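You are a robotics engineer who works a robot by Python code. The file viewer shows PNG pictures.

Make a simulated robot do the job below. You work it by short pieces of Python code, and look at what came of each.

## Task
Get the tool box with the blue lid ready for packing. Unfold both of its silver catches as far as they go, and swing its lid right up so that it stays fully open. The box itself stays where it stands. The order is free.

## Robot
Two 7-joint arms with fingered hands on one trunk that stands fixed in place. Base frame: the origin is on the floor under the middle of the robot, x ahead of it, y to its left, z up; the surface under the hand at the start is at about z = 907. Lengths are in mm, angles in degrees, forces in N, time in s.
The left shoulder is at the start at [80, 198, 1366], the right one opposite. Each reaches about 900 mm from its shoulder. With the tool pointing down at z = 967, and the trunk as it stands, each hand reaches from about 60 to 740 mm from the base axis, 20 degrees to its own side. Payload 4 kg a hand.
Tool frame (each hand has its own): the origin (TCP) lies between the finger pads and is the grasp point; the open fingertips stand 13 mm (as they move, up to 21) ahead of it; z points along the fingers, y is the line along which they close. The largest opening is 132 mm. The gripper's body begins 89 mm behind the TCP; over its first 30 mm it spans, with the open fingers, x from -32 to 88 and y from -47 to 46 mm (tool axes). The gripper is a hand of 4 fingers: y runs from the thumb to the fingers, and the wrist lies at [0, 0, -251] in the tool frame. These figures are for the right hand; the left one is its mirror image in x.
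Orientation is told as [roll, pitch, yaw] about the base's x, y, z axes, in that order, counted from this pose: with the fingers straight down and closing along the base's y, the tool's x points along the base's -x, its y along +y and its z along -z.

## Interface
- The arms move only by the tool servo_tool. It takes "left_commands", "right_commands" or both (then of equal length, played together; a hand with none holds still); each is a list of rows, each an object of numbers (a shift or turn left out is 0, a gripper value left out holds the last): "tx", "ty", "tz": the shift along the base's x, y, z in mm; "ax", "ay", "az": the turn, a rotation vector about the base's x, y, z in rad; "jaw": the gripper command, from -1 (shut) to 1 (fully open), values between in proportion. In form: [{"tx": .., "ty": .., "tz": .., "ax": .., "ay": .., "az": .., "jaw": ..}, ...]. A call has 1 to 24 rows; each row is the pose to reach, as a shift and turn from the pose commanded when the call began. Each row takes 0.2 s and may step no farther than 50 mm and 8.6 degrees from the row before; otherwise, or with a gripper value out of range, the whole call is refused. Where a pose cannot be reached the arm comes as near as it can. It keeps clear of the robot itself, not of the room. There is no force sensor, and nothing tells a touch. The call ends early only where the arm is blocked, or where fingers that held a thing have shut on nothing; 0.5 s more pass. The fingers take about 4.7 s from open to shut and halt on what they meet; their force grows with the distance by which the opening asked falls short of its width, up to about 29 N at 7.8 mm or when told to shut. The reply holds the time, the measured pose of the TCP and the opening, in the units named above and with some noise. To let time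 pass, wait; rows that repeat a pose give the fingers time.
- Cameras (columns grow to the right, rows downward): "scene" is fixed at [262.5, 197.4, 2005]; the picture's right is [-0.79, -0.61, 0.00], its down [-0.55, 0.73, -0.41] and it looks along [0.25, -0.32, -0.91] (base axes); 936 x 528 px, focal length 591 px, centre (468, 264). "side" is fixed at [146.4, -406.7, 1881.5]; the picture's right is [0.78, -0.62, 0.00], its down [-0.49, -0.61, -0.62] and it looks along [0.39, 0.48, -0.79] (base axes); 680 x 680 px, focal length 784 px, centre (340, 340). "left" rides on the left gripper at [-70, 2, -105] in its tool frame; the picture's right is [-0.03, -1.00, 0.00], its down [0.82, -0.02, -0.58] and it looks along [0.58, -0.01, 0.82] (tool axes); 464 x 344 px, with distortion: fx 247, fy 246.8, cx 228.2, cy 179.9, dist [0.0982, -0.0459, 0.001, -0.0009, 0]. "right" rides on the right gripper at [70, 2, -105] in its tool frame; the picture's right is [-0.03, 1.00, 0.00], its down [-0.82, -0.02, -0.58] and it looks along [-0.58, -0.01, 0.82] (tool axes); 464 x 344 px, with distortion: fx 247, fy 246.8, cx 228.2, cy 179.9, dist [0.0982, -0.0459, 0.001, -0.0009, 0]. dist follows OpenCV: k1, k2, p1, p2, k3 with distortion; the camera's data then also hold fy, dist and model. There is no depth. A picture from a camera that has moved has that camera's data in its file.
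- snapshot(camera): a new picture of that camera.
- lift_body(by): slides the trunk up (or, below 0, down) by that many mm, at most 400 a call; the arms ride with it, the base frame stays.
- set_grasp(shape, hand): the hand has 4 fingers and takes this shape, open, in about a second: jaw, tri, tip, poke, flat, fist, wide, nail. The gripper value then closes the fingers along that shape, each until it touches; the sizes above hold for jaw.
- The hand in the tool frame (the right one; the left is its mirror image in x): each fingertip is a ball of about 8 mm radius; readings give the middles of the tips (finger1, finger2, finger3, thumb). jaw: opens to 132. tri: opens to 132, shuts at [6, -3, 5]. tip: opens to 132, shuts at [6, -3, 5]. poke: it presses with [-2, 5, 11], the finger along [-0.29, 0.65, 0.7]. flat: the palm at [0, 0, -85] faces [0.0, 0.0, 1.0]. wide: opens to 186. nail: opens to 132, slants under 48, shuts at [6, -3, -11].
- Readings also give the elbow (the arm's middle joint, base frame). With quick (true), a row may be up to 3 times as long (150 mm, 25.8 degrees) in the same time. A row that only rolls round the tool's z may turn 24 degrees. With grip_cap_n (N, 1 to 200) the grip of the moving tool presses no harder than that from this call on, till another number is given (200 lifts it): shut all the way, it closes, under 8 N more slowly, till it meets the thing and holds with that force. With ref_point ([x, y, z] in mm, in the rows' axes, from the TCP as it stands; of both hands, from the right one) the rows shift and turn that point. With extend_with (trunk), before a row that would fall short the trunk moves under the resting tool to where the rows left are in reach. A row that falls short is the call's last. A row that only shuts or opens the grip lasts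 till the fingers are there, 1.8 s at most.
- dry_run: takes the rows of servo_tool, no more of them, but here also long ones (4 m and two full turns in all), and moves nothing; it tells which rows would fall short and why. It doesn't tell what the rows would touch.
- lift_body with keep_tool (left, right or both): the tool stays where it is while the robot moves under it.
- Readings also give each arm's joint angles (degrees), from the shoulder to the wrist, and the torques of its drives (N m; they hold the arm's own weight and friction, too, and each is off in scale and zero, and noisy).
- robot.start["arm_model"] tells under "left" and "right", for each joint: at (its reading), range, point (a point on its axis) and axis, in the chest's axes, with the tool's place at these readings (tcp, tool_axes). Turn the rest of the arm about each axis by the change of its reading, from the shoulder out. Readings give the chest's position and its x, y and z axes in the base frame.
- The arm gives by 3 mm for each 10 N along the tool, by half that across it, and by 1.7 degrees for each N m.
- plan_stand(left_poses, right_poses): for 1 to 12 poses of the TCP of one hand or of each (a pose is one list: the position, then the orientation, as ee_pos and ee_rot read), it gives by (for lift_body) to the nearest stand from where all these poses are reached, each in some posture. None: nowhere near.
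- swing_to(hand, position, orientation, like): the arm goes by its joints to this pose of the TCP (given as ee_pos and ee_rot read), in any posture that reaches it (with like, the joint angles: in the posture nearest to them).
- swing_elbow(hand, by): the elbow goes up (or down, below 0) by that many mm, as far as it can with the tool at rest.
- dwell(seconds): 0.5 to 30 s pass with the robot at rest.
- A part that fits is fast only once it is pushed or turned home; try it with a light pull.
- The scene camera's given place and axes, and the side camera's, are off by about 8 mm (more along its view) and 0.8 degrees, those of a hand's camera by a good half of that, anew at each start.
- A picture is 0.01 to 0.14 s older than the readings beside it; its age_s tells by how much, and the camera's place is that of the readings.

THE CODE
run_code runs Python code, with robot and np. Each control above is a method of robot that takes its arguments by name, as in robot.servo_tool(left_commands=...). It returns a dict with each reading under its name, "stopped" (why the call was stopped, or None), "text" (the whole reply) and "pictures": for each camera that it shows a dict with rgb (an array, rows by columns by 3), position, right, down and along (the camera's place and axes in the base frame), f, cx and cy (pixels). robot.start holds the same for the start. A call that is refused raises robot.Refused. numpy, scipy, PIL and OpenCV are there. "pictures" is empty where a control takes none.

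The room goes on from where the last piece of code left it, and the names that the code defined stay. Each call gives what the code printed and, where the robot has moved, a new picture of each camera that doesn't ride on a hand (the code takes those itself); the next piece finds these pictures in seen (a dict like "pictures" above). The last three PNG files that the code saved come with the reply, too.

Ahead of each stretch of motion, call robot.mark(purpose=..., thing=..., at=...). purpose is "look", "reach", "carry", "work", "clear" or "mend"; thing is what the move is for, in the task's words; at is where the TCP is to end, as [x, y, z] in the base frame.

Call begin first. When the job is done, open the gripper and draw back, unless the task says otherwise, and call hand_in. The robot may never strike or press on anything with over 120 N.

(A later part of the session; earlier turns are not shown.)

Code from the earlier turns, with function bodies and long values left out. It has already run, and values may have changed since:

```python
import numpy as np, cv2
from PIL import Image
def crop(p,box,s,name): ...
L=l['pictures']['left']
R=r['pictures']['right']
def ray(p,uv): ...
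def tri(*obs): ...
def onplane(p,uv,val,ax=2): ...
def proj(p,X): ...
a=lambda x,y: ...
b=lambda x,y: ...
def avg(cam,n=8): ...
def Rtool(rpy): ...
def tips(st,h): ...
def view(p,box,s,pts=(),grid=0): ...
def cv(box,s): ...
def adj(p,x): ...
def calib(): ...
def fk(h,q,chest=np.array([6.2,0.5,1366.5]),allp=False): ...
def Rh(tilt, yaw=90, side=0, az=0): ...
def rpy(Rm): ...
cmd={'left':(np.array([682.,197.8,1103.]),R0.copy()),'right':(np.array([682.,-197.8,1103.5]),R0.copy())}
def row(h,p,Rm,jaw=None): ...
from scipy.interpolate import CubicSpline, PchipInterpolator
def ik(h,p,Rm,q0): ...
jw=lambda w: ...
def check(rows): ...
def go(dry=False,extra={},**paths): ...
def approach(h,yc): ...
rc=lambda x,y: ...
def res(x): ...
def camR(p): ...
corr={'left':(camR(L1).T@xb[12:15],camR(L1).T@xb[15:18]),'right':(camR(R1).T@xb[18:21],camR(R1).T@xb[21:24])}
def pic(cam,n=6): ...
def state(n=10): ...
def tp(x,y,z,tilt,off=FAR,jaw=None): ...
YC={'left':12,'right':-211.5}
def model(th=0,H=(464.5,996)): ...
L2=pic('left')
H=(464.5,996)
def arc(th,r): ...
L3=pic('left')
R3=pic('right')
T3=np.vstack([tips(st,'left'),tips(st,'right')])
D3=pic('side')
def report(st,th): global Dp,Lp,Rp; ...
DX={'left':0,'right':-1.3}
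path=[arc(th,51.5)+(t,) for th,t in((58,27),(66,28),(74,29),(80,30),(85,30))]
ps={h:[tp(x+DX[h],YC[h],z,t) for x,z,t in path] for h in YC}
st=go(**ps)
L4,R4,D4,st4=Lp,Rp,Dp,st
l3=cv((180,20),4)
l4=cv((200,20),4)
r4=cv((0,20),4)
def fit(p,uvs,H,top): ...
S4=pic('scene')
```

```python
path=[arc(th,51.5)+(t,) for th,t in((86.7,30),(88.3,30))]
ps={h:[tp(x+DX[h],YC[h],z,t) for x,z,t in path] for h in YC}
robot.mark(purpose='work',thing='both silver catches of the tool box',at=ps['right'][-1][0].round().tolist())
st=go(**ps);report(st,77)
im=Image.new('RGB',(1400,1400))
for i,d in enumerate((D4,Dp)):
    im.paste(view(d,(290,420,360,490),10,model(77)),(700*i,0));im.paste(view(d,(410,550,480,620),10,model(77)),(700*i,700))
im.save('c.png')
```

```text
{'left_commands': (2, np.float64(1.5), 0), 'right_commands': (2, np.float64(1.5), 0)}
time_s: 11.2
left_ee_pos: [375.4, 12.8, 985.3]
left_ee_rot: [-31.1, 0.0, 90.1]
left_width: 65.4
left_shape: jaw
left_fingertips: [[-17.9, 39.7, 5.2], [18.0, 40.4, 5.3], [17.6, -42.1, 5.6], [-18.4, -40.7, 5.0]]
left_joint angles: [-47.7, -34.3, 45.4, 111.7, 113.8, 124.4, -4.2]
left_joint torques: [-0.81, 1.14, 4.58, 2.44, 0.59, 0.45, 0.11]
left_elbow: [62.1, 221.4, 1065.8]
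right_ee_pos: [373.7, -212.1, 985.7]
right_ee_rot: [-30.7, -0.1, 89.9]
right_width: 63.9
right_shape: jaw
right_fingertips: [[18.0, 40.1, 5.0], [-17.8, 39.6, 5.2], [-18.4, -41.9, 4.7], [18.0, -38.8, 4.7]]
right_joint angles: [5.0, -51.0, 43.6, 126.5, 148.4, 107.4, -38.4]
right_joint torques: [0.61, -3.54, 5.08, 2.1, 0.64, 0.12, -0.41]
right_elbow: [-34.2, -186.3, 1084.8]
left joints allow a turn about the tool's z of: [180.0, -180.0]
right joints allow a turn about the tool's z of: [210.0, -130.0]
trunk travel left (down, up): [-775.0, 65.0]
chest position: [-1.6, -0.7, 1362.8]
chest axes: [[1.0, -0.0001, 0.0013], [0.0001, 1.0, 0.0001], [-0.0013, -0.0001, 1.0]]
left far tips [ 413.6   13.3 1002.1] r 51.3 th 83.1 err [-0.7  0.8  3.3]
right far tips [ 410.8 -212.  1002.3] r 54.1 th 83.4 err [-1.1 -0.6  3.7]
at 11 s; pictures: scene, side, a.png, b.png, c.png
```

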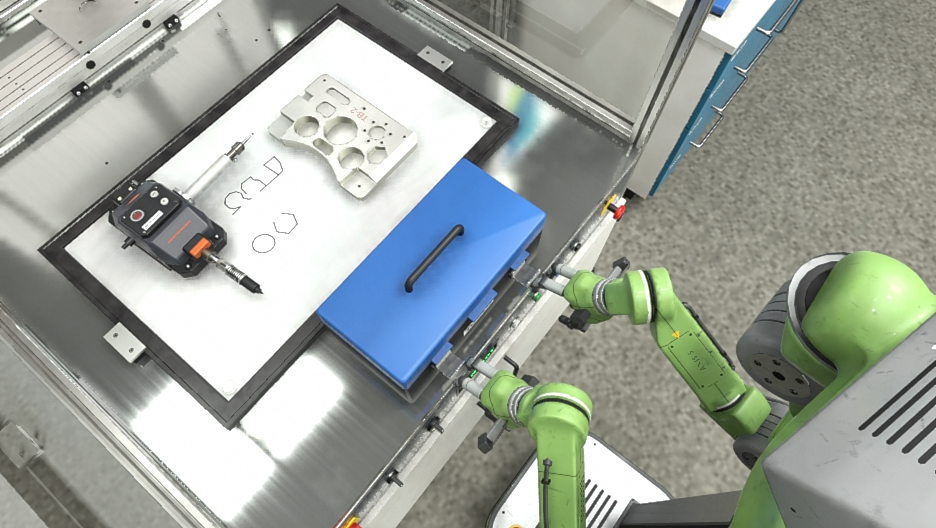

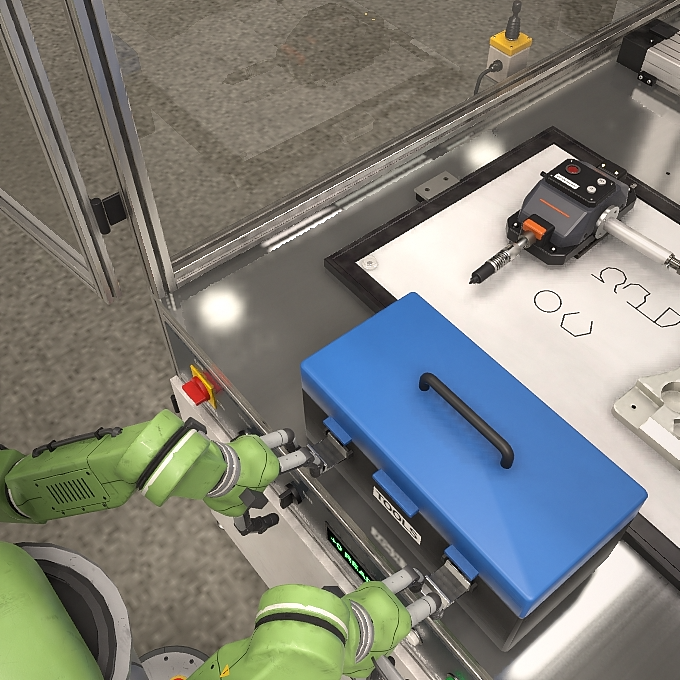

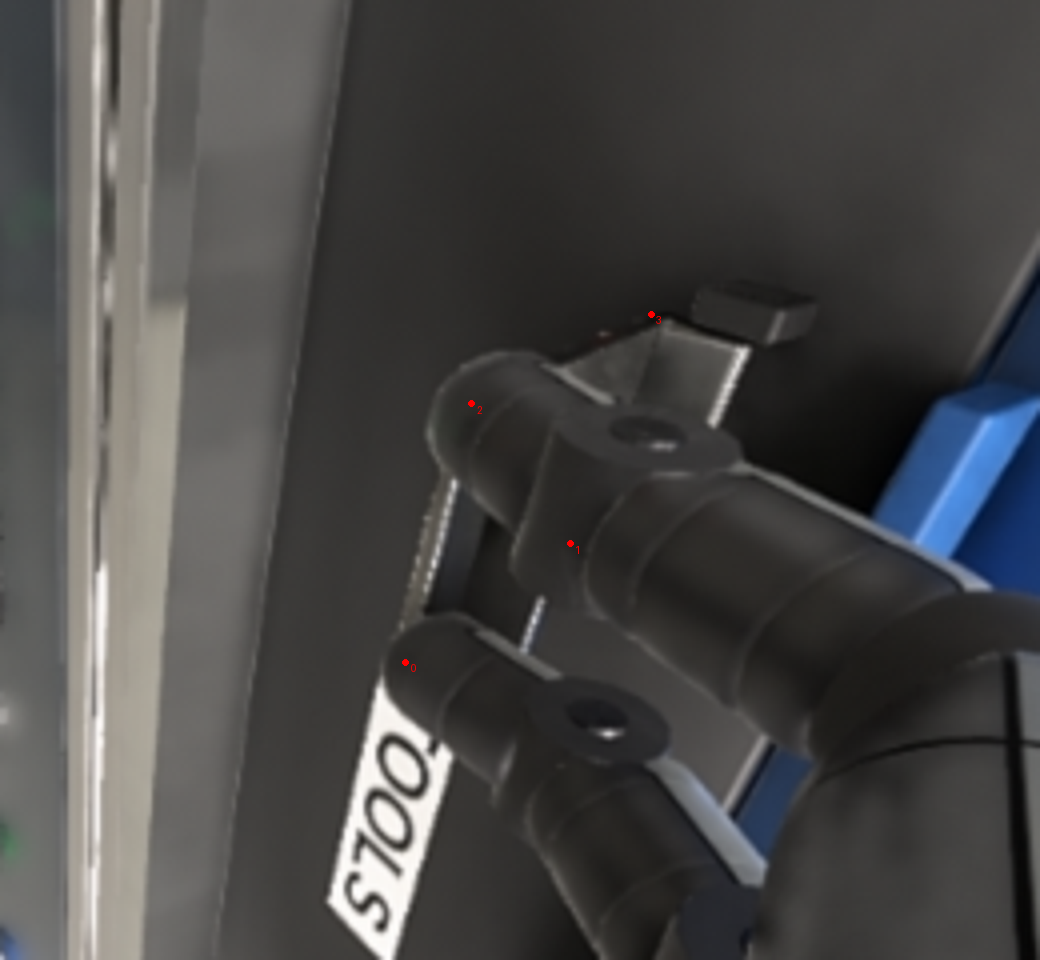

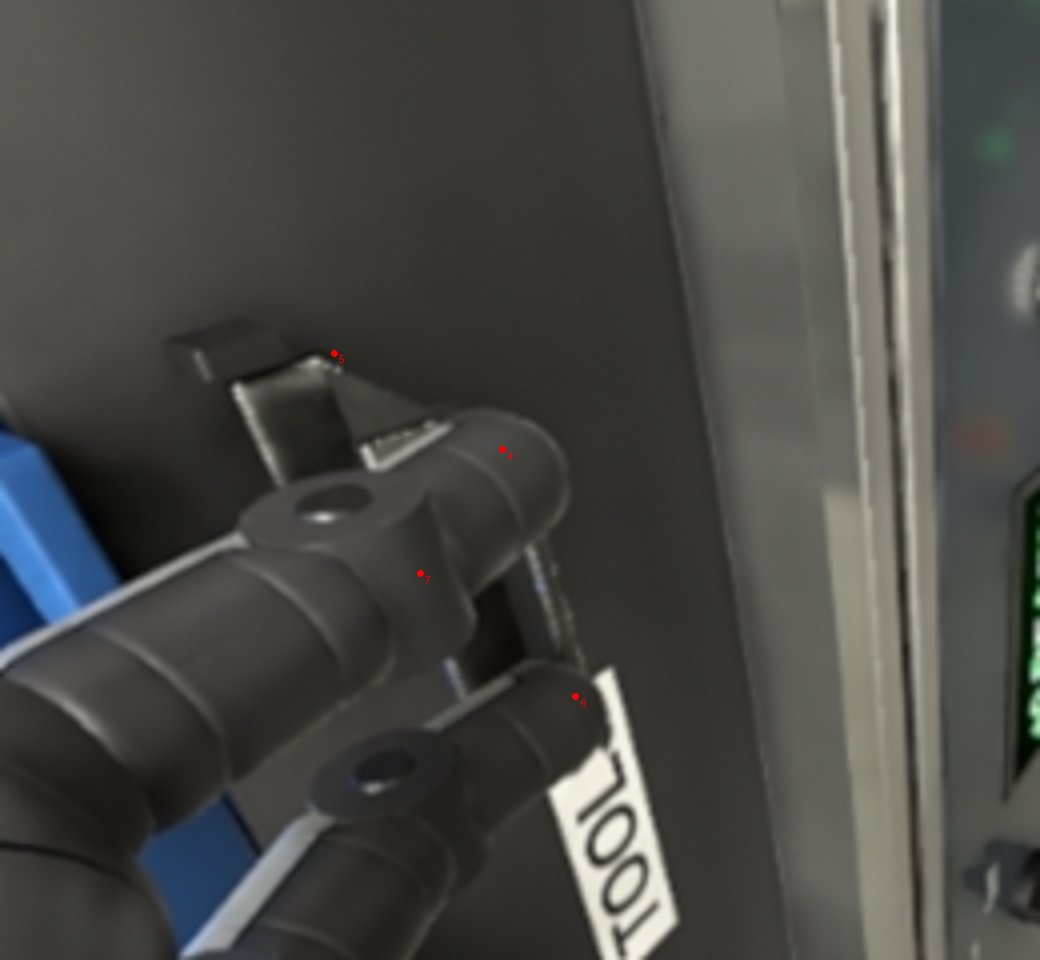

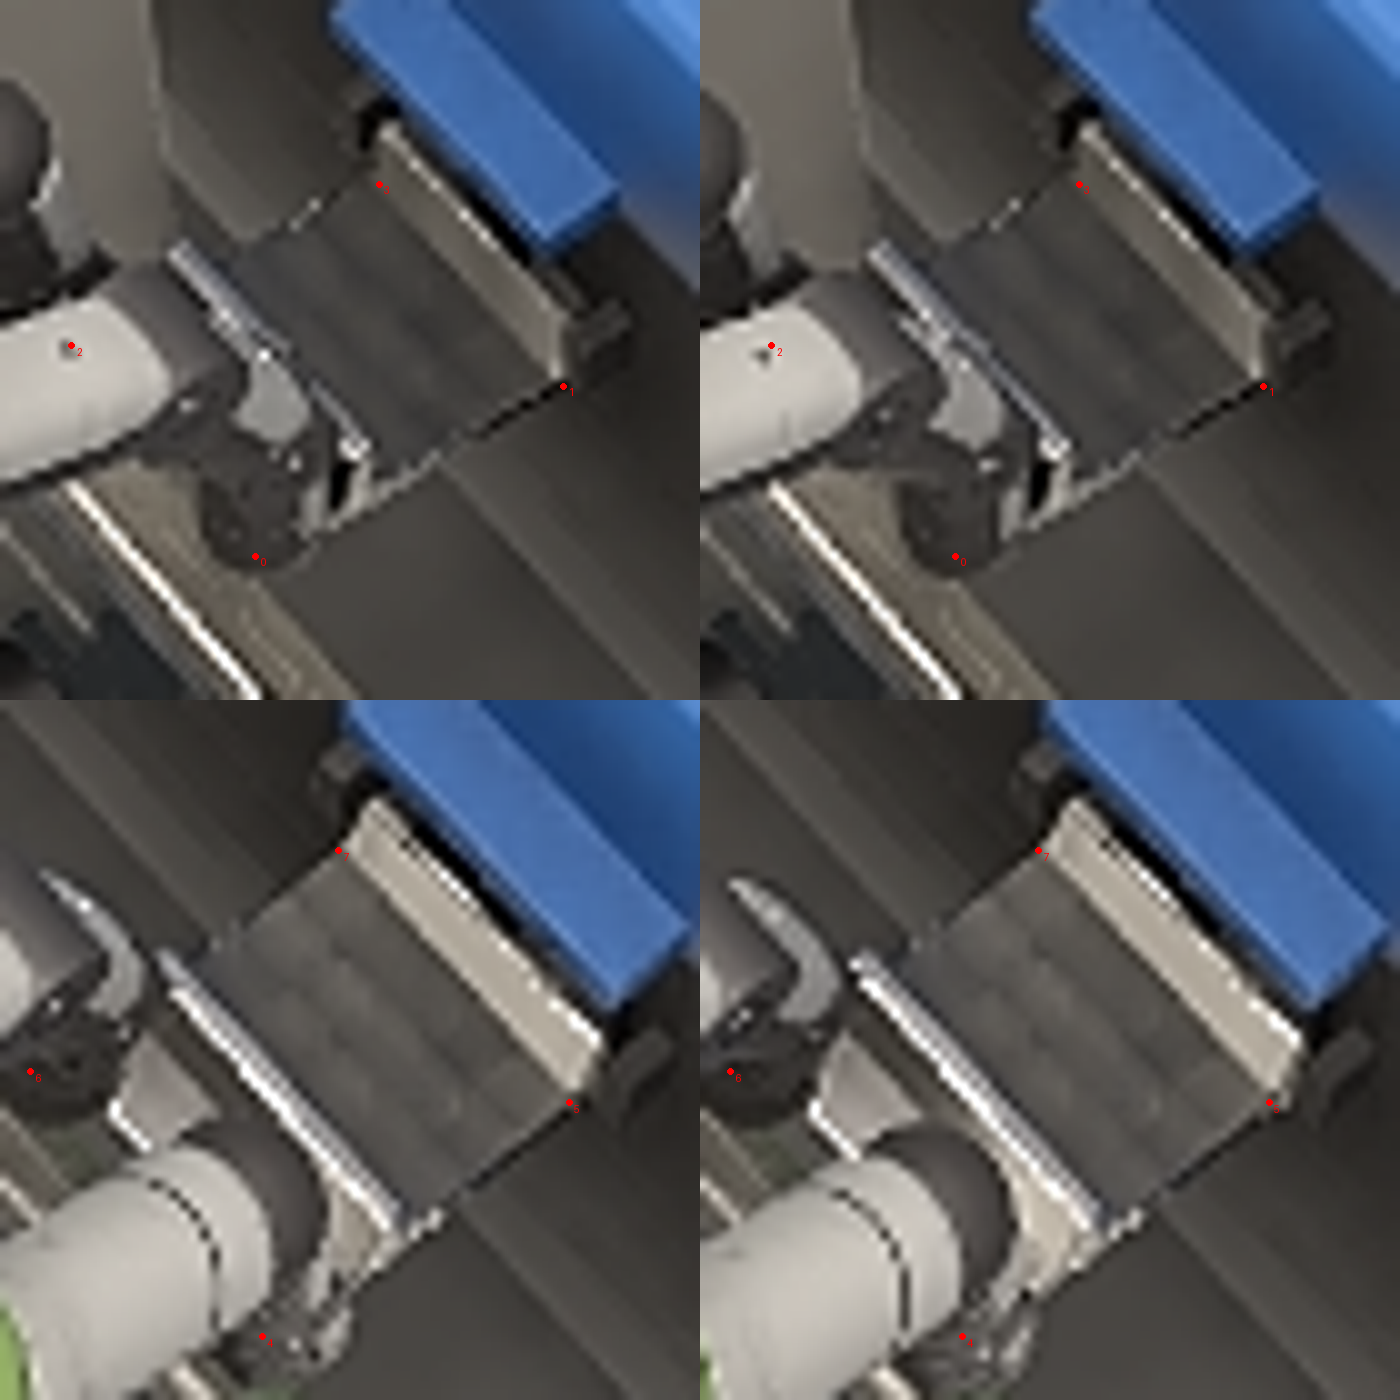

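```python
Dstop=Dp
Lc=adj(L,np.concatenate([camR(L)@corr['left'][0],camR(L)@corr['left'][1]]));Rc=adj(R,np.concatenate([camR(R)@corr['right'][0],camR(R)@corr['right'][1]]))
print('back bottom',onplane(Lc,(400,86),907),'lid low back',onplane(Lc,(372,126),1025),onplane(Lc,(458,130),1025),'hinge',onplane(Lc,(455,122),1025))
print('lid top back',onplane(Rc,(200,128),1072))
Sp=pic('scene')
print('FR',tri((Sp,(544,214)),(Dp,(528,600))),'BR',tri((Sp,(465,158.5)),(Dp,(647,494))))
view(Lc,(300,60,464,200),7).save('a.png')
HL=np.array([668.,1025.])
def lid2w(p,al):
    c,s=np.cos(np.radians(al)),np.sin(np.radians(al));d=np.array(p,float)-HL
    return HL+np.array([d[0]*c+d[1]*s,-d[0]*s+d[1]*c])
q=st['right_joint angles']
for al in(0,15,30,45,60,75,90,105,115):
    w=lid2w((475,1050),al);out=[]
    for ph in range(80,-1,-5):
        qq,e=ik('right',np.array([w[0]+4,-100,w[1]+3]),Rh(ph),q)
        if e<0.5:out.append((ph,qq.round().astype(int).tolist()))
    print(al,w.round(),out[0],out[-1],len(out))
```

```text
back bottom [668.6   5.3 907. ] lid low back [ 668.9   90.7 1025. ] [ 666.8   25.5 1025. ] hinge [ 673.1   31.3 1025. ]
lid top back [ 670.1 -204.2 1072. ]
FR (array([ 475.1, -295.8, 1075.1]), [1.9, 1.9]) BR (array([ 662.5, -296.8, 1081.7]), [0.8, 0.8])
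0 [ 475. 1050.] (80, [-33, -38, 18, 123, 111, 46, 44]) (0, [-14, -18, 94, 40, 112, 157, -54]) 17
15 [ 488. 1099.] (80, [-31, -37, 23, 126, 121, 52, 29]) (10, [-15, -21, 95, 52, 109, 158, -55]) 15
30 [ 513. 1143.] (80, [-27, -33, 29, 126, 128, 58, 15]) (15, [-15, -14, 95, 50, 106, 159, -58]) 14
45 [ 549. 1179.] (80, [-23, -26, 34, 121, 134, 64, 4]) (15, [-13, 0, 95, 36, 107, 158, -58]) 14
60 [ 593. 1205.] (80, [-20, -17, 38, 114, 138, 68, -2]) (5, [-11, 31, 82, 8, 107, 161, -61]) 16
75 [ 642. 1218.] (80, [-17, -8, 38, 105, 142, 67, -4]) (0, [-10, 56, 54, 7, 110, 160, -60]) 17
90 [ 693. 1218.] (80, [-15, 1, 35, 96, 145, 64, -4]) (0, [-9, 79, 14, 22, 117, 152, -55]) 17
105 [ 742. 1205.] (80, [-13, 10, 30, 87, 148, 57, -1]) (10, [-9, 81, 4, 29, 130, 132, -40]) 15
115 [ 772. 1189.] (80, [-12, 15, 26, 81, 149, 51, 1]) (15, [-9, 84, -2, 27, 139, 116, -31]) 14
at 11 s; pictures: a.png
```

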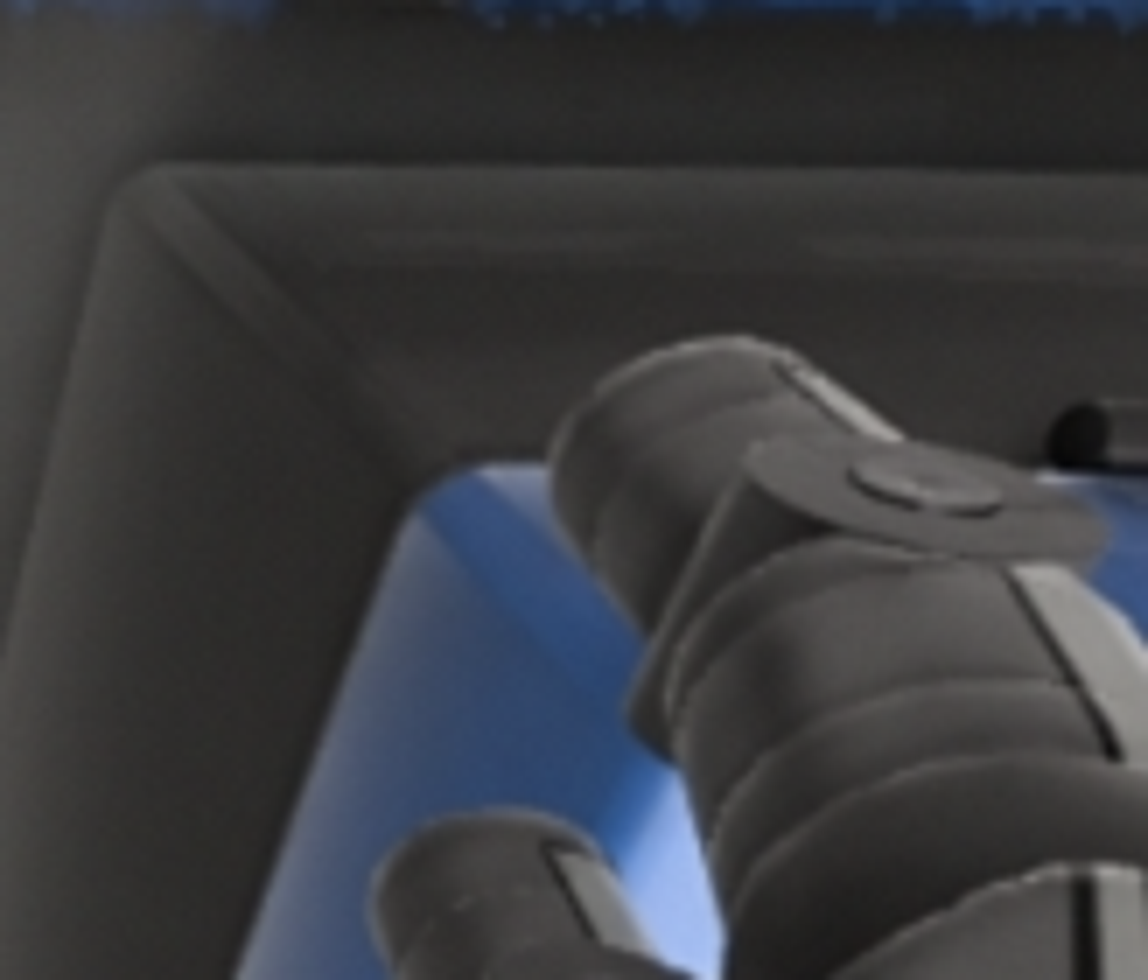

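```python
print('post',onplane(Dp,(170,295),907))
HL=np.array([672.,1025.])
def near(w):return np.array([0,w/2+8,5.])
pe=tp(442,-100,1010,70,near(72))[0];print(pe)
n=10;s=np.arange(1,n+1)/n
p0=cmd['right'][0]
x=PchipInterpolator([0,.2,.65,1],[p0[0],p0[0]-1,405,pe[0]])(s)
y=PchipInterpolator([0,.15,.8,1],[p0[1],p0[1],-103,-100])(s)
z=PchipInterpolator([0,.2,.7,1],[p0[2],p0[2]+24,1050,pe[2]])(s)
tl=PchipInterpolator([0,.15,.9,1],[30,31,69,70])(s)
pr=[(np.array([x[i],y[i],z[i]]),Rh(tl[i]),jw(72) if i>=3 else None) for i in range(n)]
p0=cmd['left'][0]
x=PchipInterpolator([0,.2,1],[p0[0],p0[0]-1,370])(s)
y=PchipInterpolator([0,.15,.85,1],[p0[1],p0[1],165,180])(s)
z=PchipInterpolator([0,.2,.7,1],[p0[2],p0[2]+24,1050,1055])(s)
pl=[(np.array([x[i],y[i],z[i]]),Rh(30),jw(64+68*(i-2)/7) if i>=3 else None) for i in range(n)]
for p,Rm,j in pr:print(p.round(),(p+Rm@near(72)).round(),(p+Rm@(near(72)*[1,-1,1])).round())
r=go(dry=True,left=pl,right=pr)
if 'every row is in reach' in r['text']:
    robot.mark(purpose='reach',thing='blue lid of the tool box',at=pe.round().tolist())
    st=go(left=pl,right=pr)
    R5=pic('right');D5=pic('side');T5=tips(st,'right');print(T5.round(1))
    tab=[[x,y,z] for x in(456,470) for y in(-66,-134) for z in(1025,1033)]+[[470,-134,1074],[470,-100,1074]]
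    view(R5,(0,0,464,344),3,tab).save('a.png');view(D5,(280,380,500,620),5,model(77)).save('b.png')
```

```text
post [456.5 451.5 907. ]
[ 452.3504232  -100.         1053.05657603]
[ 374. -212.  995.] [ 339. -212.  968.] [ 414. -212. 1013.]
[ 374. -210. 1006.] [ 339. -210.  978.] [ 414. -210. 1025.]
[ 376. -197. 1017.] [ 343. -197.  987.] [ 415. -197. 1038.]
[ 382. -177. 1028.] [ 352. -177.  995.] [ 419. -177. 1053.]
[ 391. -153. 1038.] [ 365. -153. 1002.] [ 424. -153. 1068.]
[ 400. -130. 1046.] [ 379. -130. 1007.] [ 430. -130. 1079.]
[ 410. -112. 1050.] [ 393. -112. 1009.] [ 436. -112. 1086.]
[ 422. -103. 1052.] [ 409. -103. 1009.] [ 444. -103. 1090.]
[ 436. -101. 1053.] [ 425. -101. 1010.] [ 457. -101. 1092.]
[ 452. -100. 1053.] [ 442. -100. 1010.] [ 472. -100. 1093.]
{'left_commands': (10, np.float64(30.9), 0), 'right_commands': (10, np.float64(27.4), np.float64(6.9))}
every row is in reach
left fingertips at the last pose, as now bent (base frame): [[339.0, 199.0, 1029.0], [339.0, 163.0, 1029.0], [410.0, 163.0, 1070.0], [409.0, 199.0, 1070.0]]
right fingertips at the last pose, as now bent (base frame): [[445.0, -119.0, 1014.0], [445.0, -83.0, 1015.0], [473.0, -83.0, 1091.0], [472.0, -119.0, 1088.0]]
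{'left_commands': (10, np.float64(30.9), 0), 'right_commands': (10, np.float64(27.4), np.float64(6.9))}
time_s: 13.7
left_ee_pos: [370.0, 180.4, 1053.5]
left_ee_rot: [-30.0, 0.0, 89.8]
left_width: 121.0
left_shape: jaw
left_fingertips: [[-17.2, 72.6, 5.4], [18.5, 72.4, 5.8], [18.4, -71.8, 5.2], [-18.2, -71.7, 5.1]]
left_joint angles: [-5.9, -50.7, 54.4, 129.1, 130.7, 129.0, -42.0]
left_joint torques: [0.6, 0.62, 7.62, 4.65, 0.11, -0.44, 0.04]
left_elbow: [-2.4, 204.1, 1089.8]
right_ee_pos: [452.4, -99.1, 1052.2]
right_ee_rot: [-69.9, 0.1, 90.0]
right_width: 72.0
right_shape: jaw
right_fingertips: [[17.9, 43.2, 5.7], [-17.9, 44.4, 4.6], [-18.3, -43.8, 5.5], [18.3, -44.1, 6.8]]
right_joint angles: [-35.7, -40.7, 21.7, 129.9, 120.1, 63.2, 25.4]
right_joint torques: [1.93, -0.28, 7.37, 5.53, -0.17, -0.75, -0.39]
right_elbow: [-26.4, -273.3, 1066.3]
left joints allow a turn about the tool's z of: [140.0, -230.0]
right joints allow a turn about the tool's z of: [150.0, -210.0]
trunk travel left (down, up): [-775.0, 65.0]
chest position: [0.4, -0.4, 1362.4]
chest axes: [[1.0, 0.0, -0.0005], [0.0, 1.0, -0.0002], [0.0005, 0.0002, 1.0]]
[[ 442.9 -117.1 1009.7]
 [ 441.5  -81.3 1008.9]
 [ 472.6  -80.7 1091.4]
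 [ 473.9 -117.3 1091.3]]
at 14 s; pictures: scene, side, a.png, b.png
```

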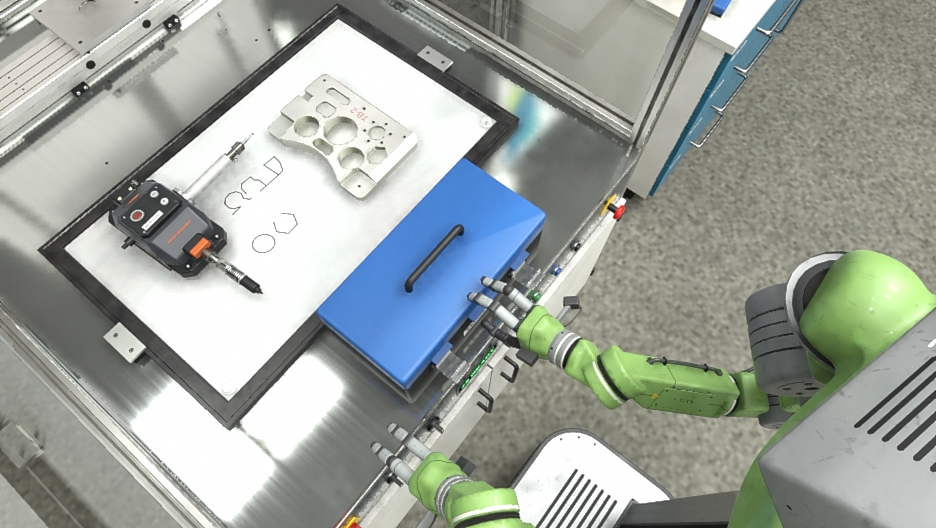

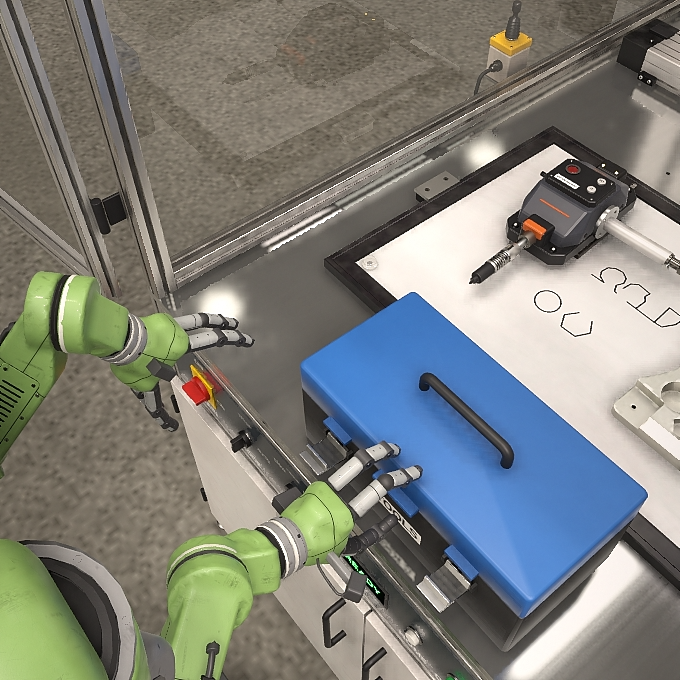

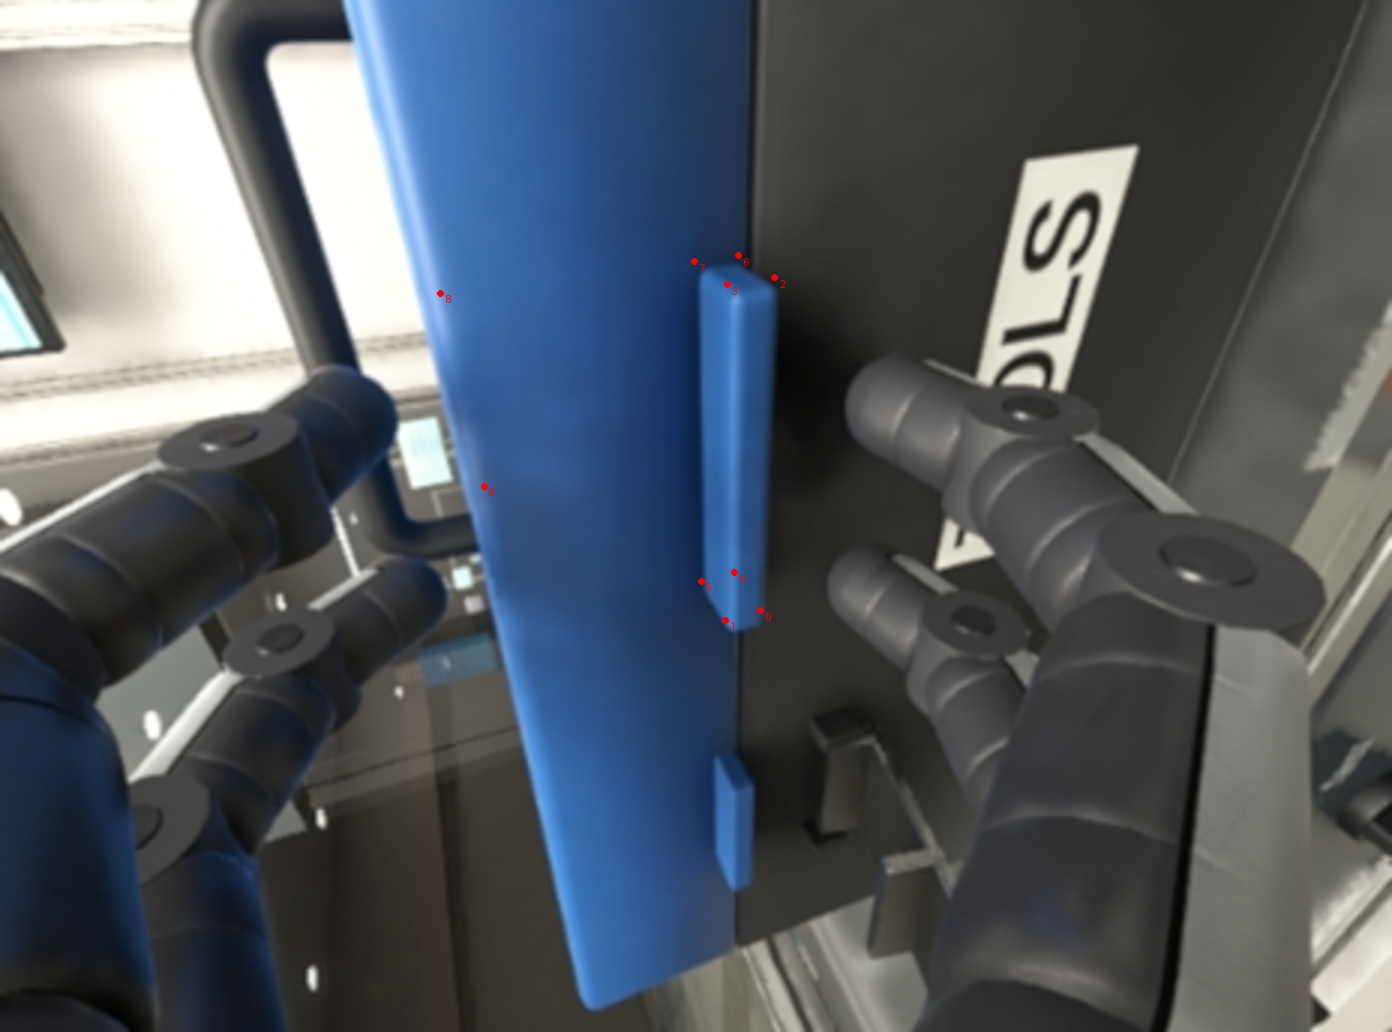

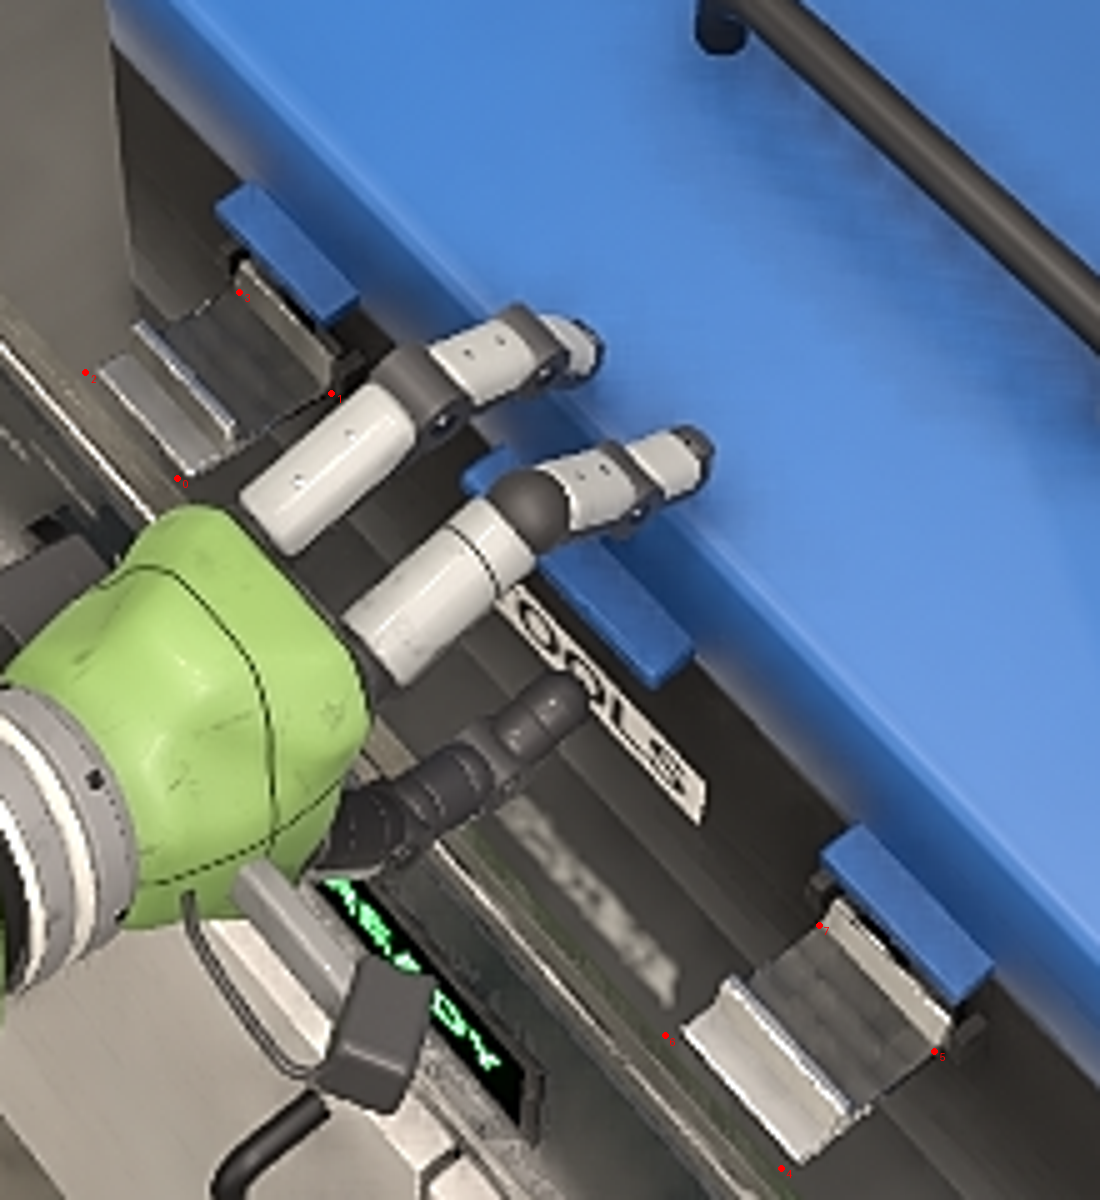

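```python
HL=np.array([672.,1024.])
def lidpose(al,psi,nx,nz,w,jaw=True):
    q=lid2w((nx,nz),al);return tp(q[0],-100,q[1]+0.8,psi-al,near(w),jw(w) if jaw else None)
seq=[(0,70,452,1012,68),(0,70,458.5,1014,63),(0,70,460.5,1016,59),(1,70,460.5,1016,59),(3,70,460.5,1016,59),(6,70,461,1016,59),(10,70.5,462,1016,59),(15,71,463,1016,59),(20,71.5,464,1016,59),(26,72,465,1016,59),(32,73,465.5,1016,59),(38,74,466,1016,59),(44,75,466.5,1016,59),(48,76,467,1016,59)]
pr=[lidpose(*x) for x in seq]
r=go(dry=True,right=pr)
if 'every row is in reach' in r['text']:
    robot.mark(purpose='work',thing='blue lid of the tool box',at=pr[-1][0].round().tolist())
    st=go(right=pr,extra=dict(grip_cap_n=15))
def lidpts(al):
    out=[]
    for x,y,z in [[456,-66,1024.5],[456,-134,1024.5],[470,-134,1024.5],[470,-134,1075],[470,97,1024.5],[470,-297,1024.5],[472,95,1074],[472,-295,1074]]:
        q=lid2w((x,z),al);out.append([q[0],y,q[1]])
    return out
def lidrep(al):
    global Rp,Dp,Sp
    Rp=pic('right');Dp=pic('side');Sp=pic('scene');Tt=tips(st,'right');print(Tt.round(1));print('in lid frame',[lid2w(t[[0,2]],-al).round(1) for t in Tt],'err',(np.array(st['right_ee_pos'])-cmd['right'][0]).round(1))
    view(Rp,(0,0,464,344),3,lidpts(al)).save('a.png');view(Dp,(280,150,680,680),2,lidpts(al)).save('b.png');view(Sp,(220,80,600,420),3,lidpts(al)).save('c.png')
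lidrep(48)
```

```text
{'right_commands': (14, np.float64(21.4), np.float64(5.5))}
every row is in reach
right fingertips at the last pose, as now bent (base frame): [[525.0, -119.0, 1169.0], [524.0, -83.0, 1169.0], [602.0, -83.0, 1210.0], [603.0, -119.0, 1209.0]]
{'right_commands': (14, np.float64(21.4), np.float64(5.5))}
time_s: 17.9
left_ee_pos: [371.2, 182.0, 1053.7]
left_ee_rot: [-30.0, -0.1, 89.9]
left_width: 131.0
left_shape: jaw
left_fingertips: [[-18.4, 74.3, 5.1], [18.3, 74.1, 5.1], [18.1, -74.2, 4.4], [-17.3, -74.8, 5.2]]
left_joint angles: [-6.0, -50.7, 54.4, 129.1, 130.6, 129.0, -41.8]
left_joint torques: [0.12, 0.88, 7.37, 4.41, -0.06, -0.31, 0.06]
left_elbow: [-2.4, 204.1, 1089.8]
right_ee_pos: [562.1, -101.5, 1192.6]
right_ee_rot: [-27.8, 0.0, 90.0]
right_width: 59.7
right_shape: jaw
right_fingertips: [[18.9, 37.8, 4.8], [-17.6, 38.0, 5.7], [-18.1, -38.4, 5.3], [17.2, -38.1, 5.3]]
right_joint angles: [-14.7, -4.7, 83.9, 62.4, 109.1, 151.9, -53.4]
right_joint torques: [2.06, 11.51, 12.92, 3.72, 0.2, -0.65, -0.33]
right_elbow: [233.6, -156.1, 1196.7]
right joints allow a turn about the tool's z of: [230.0, -120.0]
trunk travel left (down, up): [-775.0, 65.0]
chest position: [1.4, 0.4, 1363.0]
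chest axes: [[1.0, 0.0, -0.0011], [0.0, 1.0, -0.0003], [0.0011, 0.0003, 1.0]]
[[ 530.9 -120.4 1170.7]
 [ 531.1  -83.9 1169.8]
 [ 598.5  -83.4 1205.8]
 [ 598.3 -118.7 1205.7]]
in lid frame [array([ 468.5, 1017.3]), array([ 469.4, 1016.9]), array([ 487.7, 1091.1]), array([ 487.7, 1090.8])] err [ 2.5 -1.5 -1.2]
at 18 s; pictures: scene, side, a.png, b.png, c.png
```

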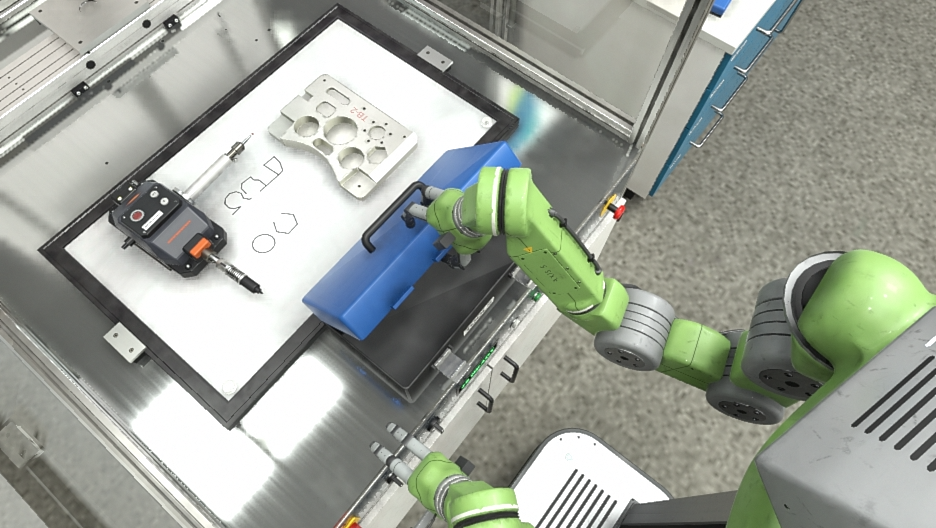

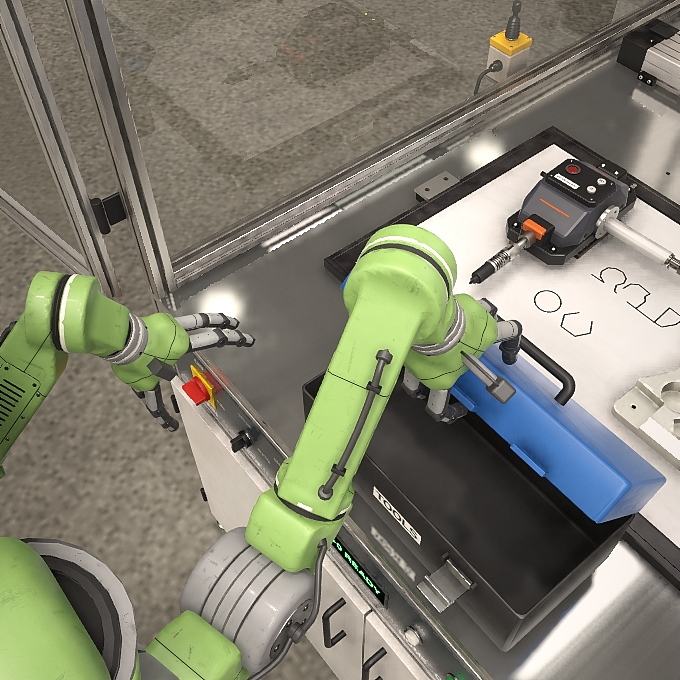

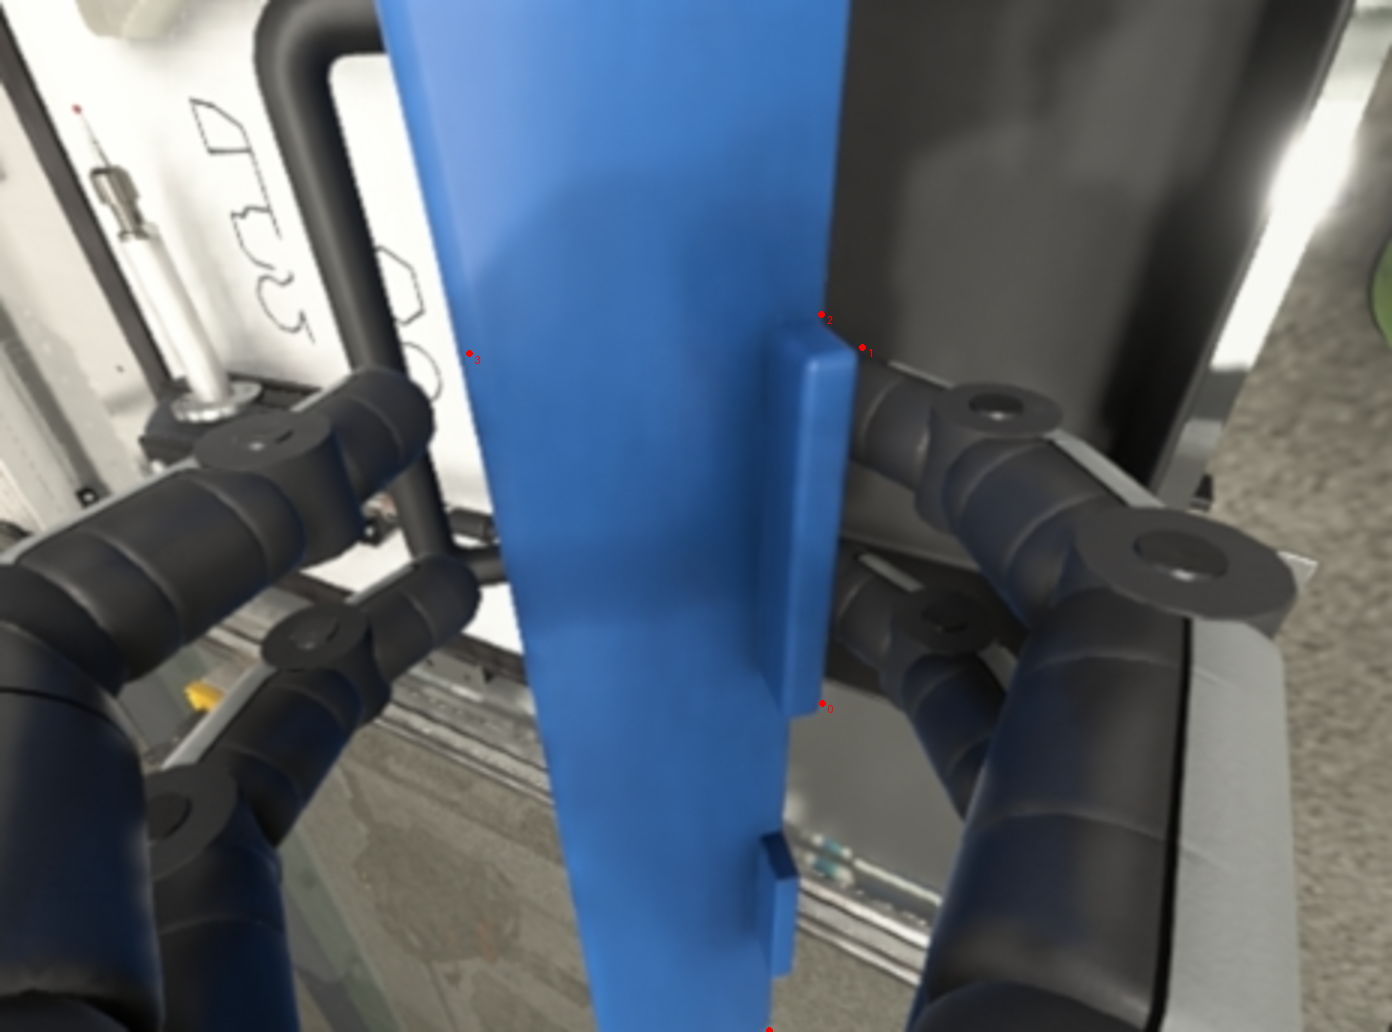

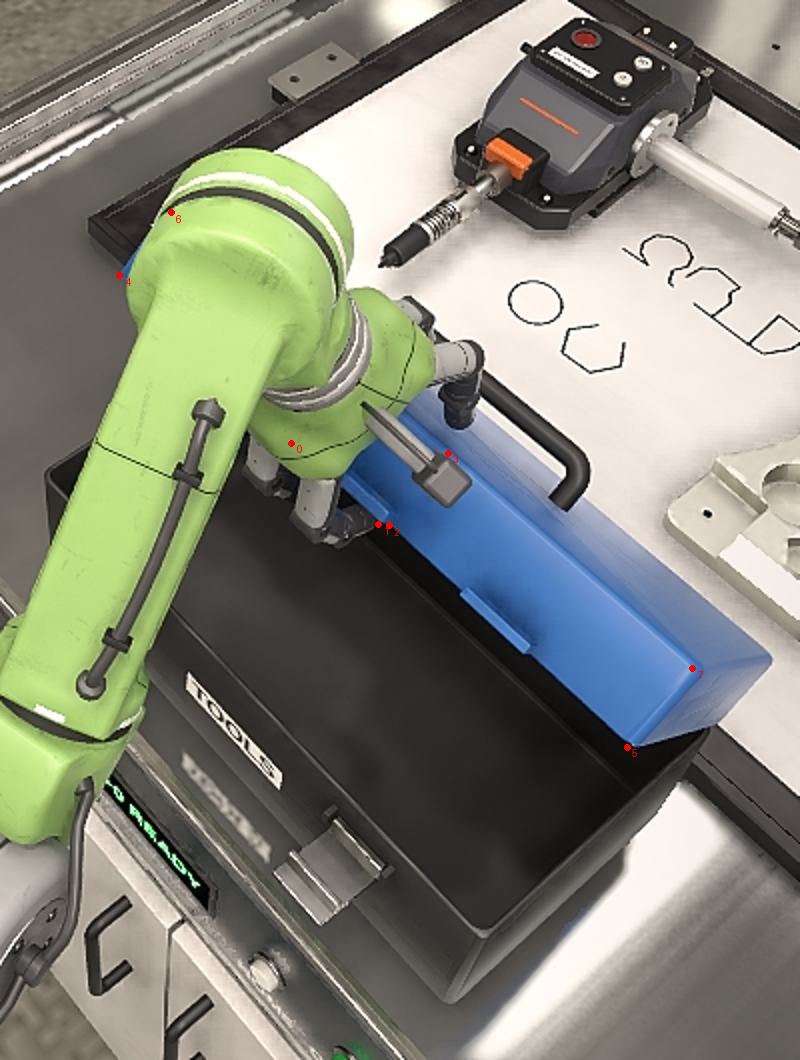

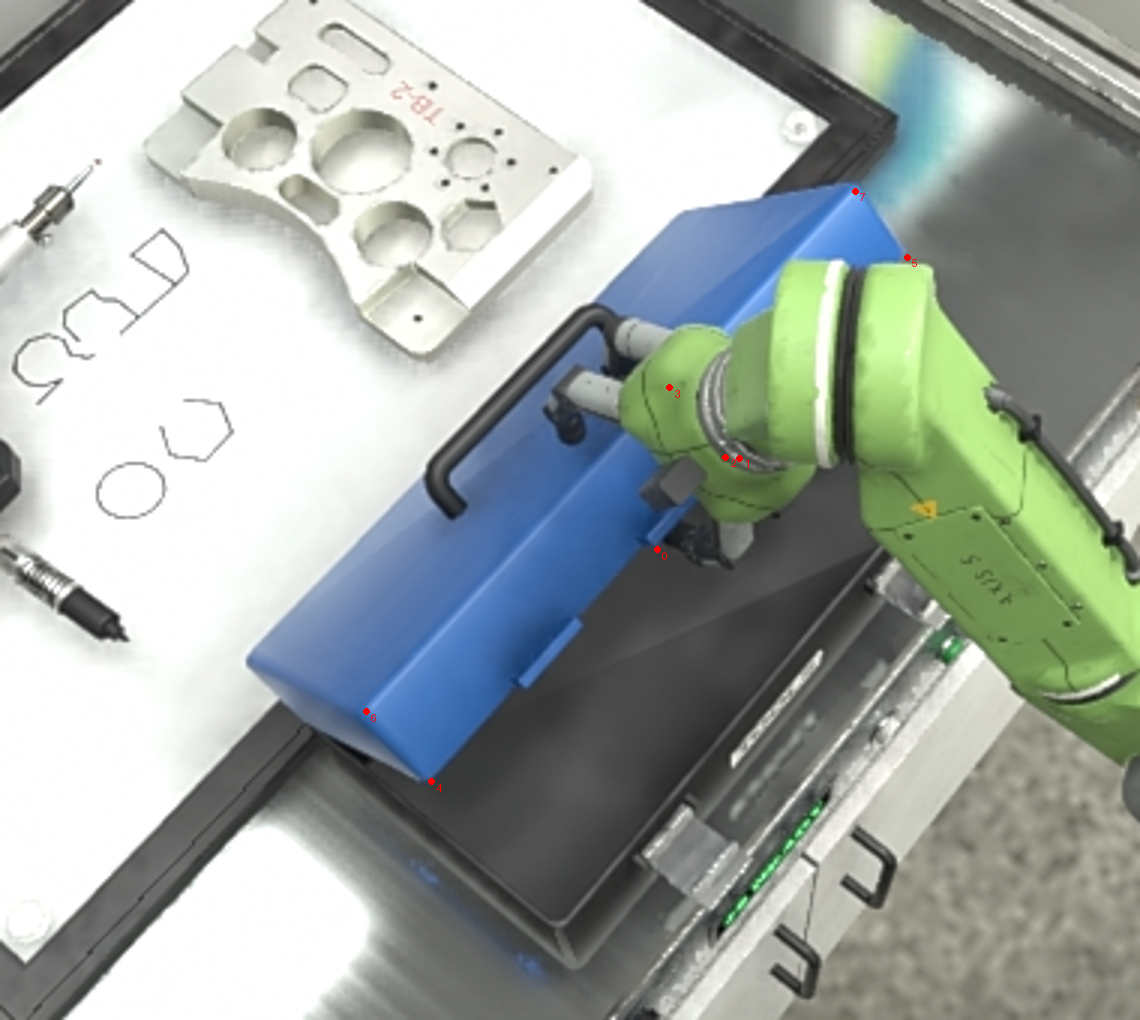

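```python
def cage(al,phi,w,fx=484,fz=None):
    psi=al+phi;sp=w+16;nx=fx-sp*np.cos(np.radians(psi));k=np.radians(psi-70)
    nz=1016 if nx<476 else 1024.5-8.3/np.cos(k)+(nx-474)*np.tan(k)
    if fz is not None:nz=fz-sp*np.sin(np.radians(psi))
    print(al,psi,round(nx,1),round(nz,1),'far z',round(nz+sp*np.sin(np.radians(psi)),1))
    return lidpose(al,psi,nx,nz,w)
pr=[cage(*x) for x in[(52,26,59),(57,23.5,59),(62,21,55),(67,19,55),(72,17,55),(76,15.5,51),(80,14.5,51),(84,13.5,47),(88,13,47)]]
r=go(dry=True,right=pr)
if 'every row is in reach' in r['text']:
    robot.mark(purpose='work',thing='blue lid of the tool box',at=pr[-1][0].round().tolist())
    st=go(right=pr);lidrep(88)
```

```text
52 78 468.4 1016 far z 1089.4
57 80.5 471.6 1016 far z 1090.0
62 83 475.3 1016 far z 1086.5
67 86 479.0 1017.3 far z 1088.1
72 89 482.8 1018.7 far z 1089.7
76 91.5 485.8 1020.2 far z 1087.2
80 94.5 489.3 1022.3 far z 1089.1
84 97.5 492.2 1024.6 far z 1087.1
88 101 496.0 1028.0 far z 1089.9
{'right_commands': (9, np.float64(18.9), np.float64(2.5))}
every row is in reach
right fingertips at the last pose, as now bent (base frame): [[665.0, -119.0, 1199.0], [665.0, -83.0, 1199.0], [739.0, -83.0, 1216.0], [739.0, -119.0, 1216.0]]
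{'right_commands': (9, np.float64(18.9), np.float64(2.5))}
time_s: 20.2
left_ee_pos: [371.5, 181.3, 1053.1]
left_ee_rot: [-30.0, -0.1, 89.9]
left_width: 131.0
left_shape: jaw
left_fingertips: [[-18.4, 74.3, 5.1], [18.3, 74.1, 5.1], [18.1, -74.2, 4.4], [-17.3, -74.8, 5.2]]
left_joint angles: [-5.9, -48.0, 49.6, 131.5, 130.4, 129.3, -42.1]
left_joint torques: [-0.24, 0.22, 6.85, 3.83, 0.11, -0.26, 0.08]
left_elbow: [-2.5, 205.7, 1090.7]
right_ee_pos: [702.8, -100.4, 1211.9]
right_ee_rot: [-13.0, -0.1, 89.9]
right_width: 34.5
right_shape: jaw
right_fingertips: [[17.6, 18.4, 2.8], [-18.6, 20.5, 2.8], [-18.5, -23.1, 3.8], [17.1, -24.1, 3.8]]
right_joint angles: [-9.8, 51.8, 47.0, 23.5, 123.0, 140.8, -45.6]
right_joint torques: [0.18, 17.74, 12.58, 3.64, 0.76, 0.28, -0.25]
right_elbow: [364.8, -147.5, 1325.2]
right joints allow a turn about the tool's z of: [230.0, -130.0]
trunk travel left (down, up): [-775.0, 65.0]
chest position: [3.8, 1.8, 1367.3]
chest axes: [[1.0, 0.0, -0.0029], [0.0, 1.0, -0.0003], [0.0029, 0.0003, 1.0]]
[[ 685.5 -118.  1205. ]
 [ 683.5  -81.8 1204.6]
 [ 726.2  -81.9 1213.4]
 [ 727.1 -117.5 1213.6]]
in lid frame [array([ 491.6, 1043.8]), array([ 491.9, 1041.8]), array([ 484.6, 1084.8]), array([ 484.4, 1085.7])] err [ 3.3 -0.4 -0.9]
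at 20 s; pictures: scene, side, a.png, b.png, c.png
```

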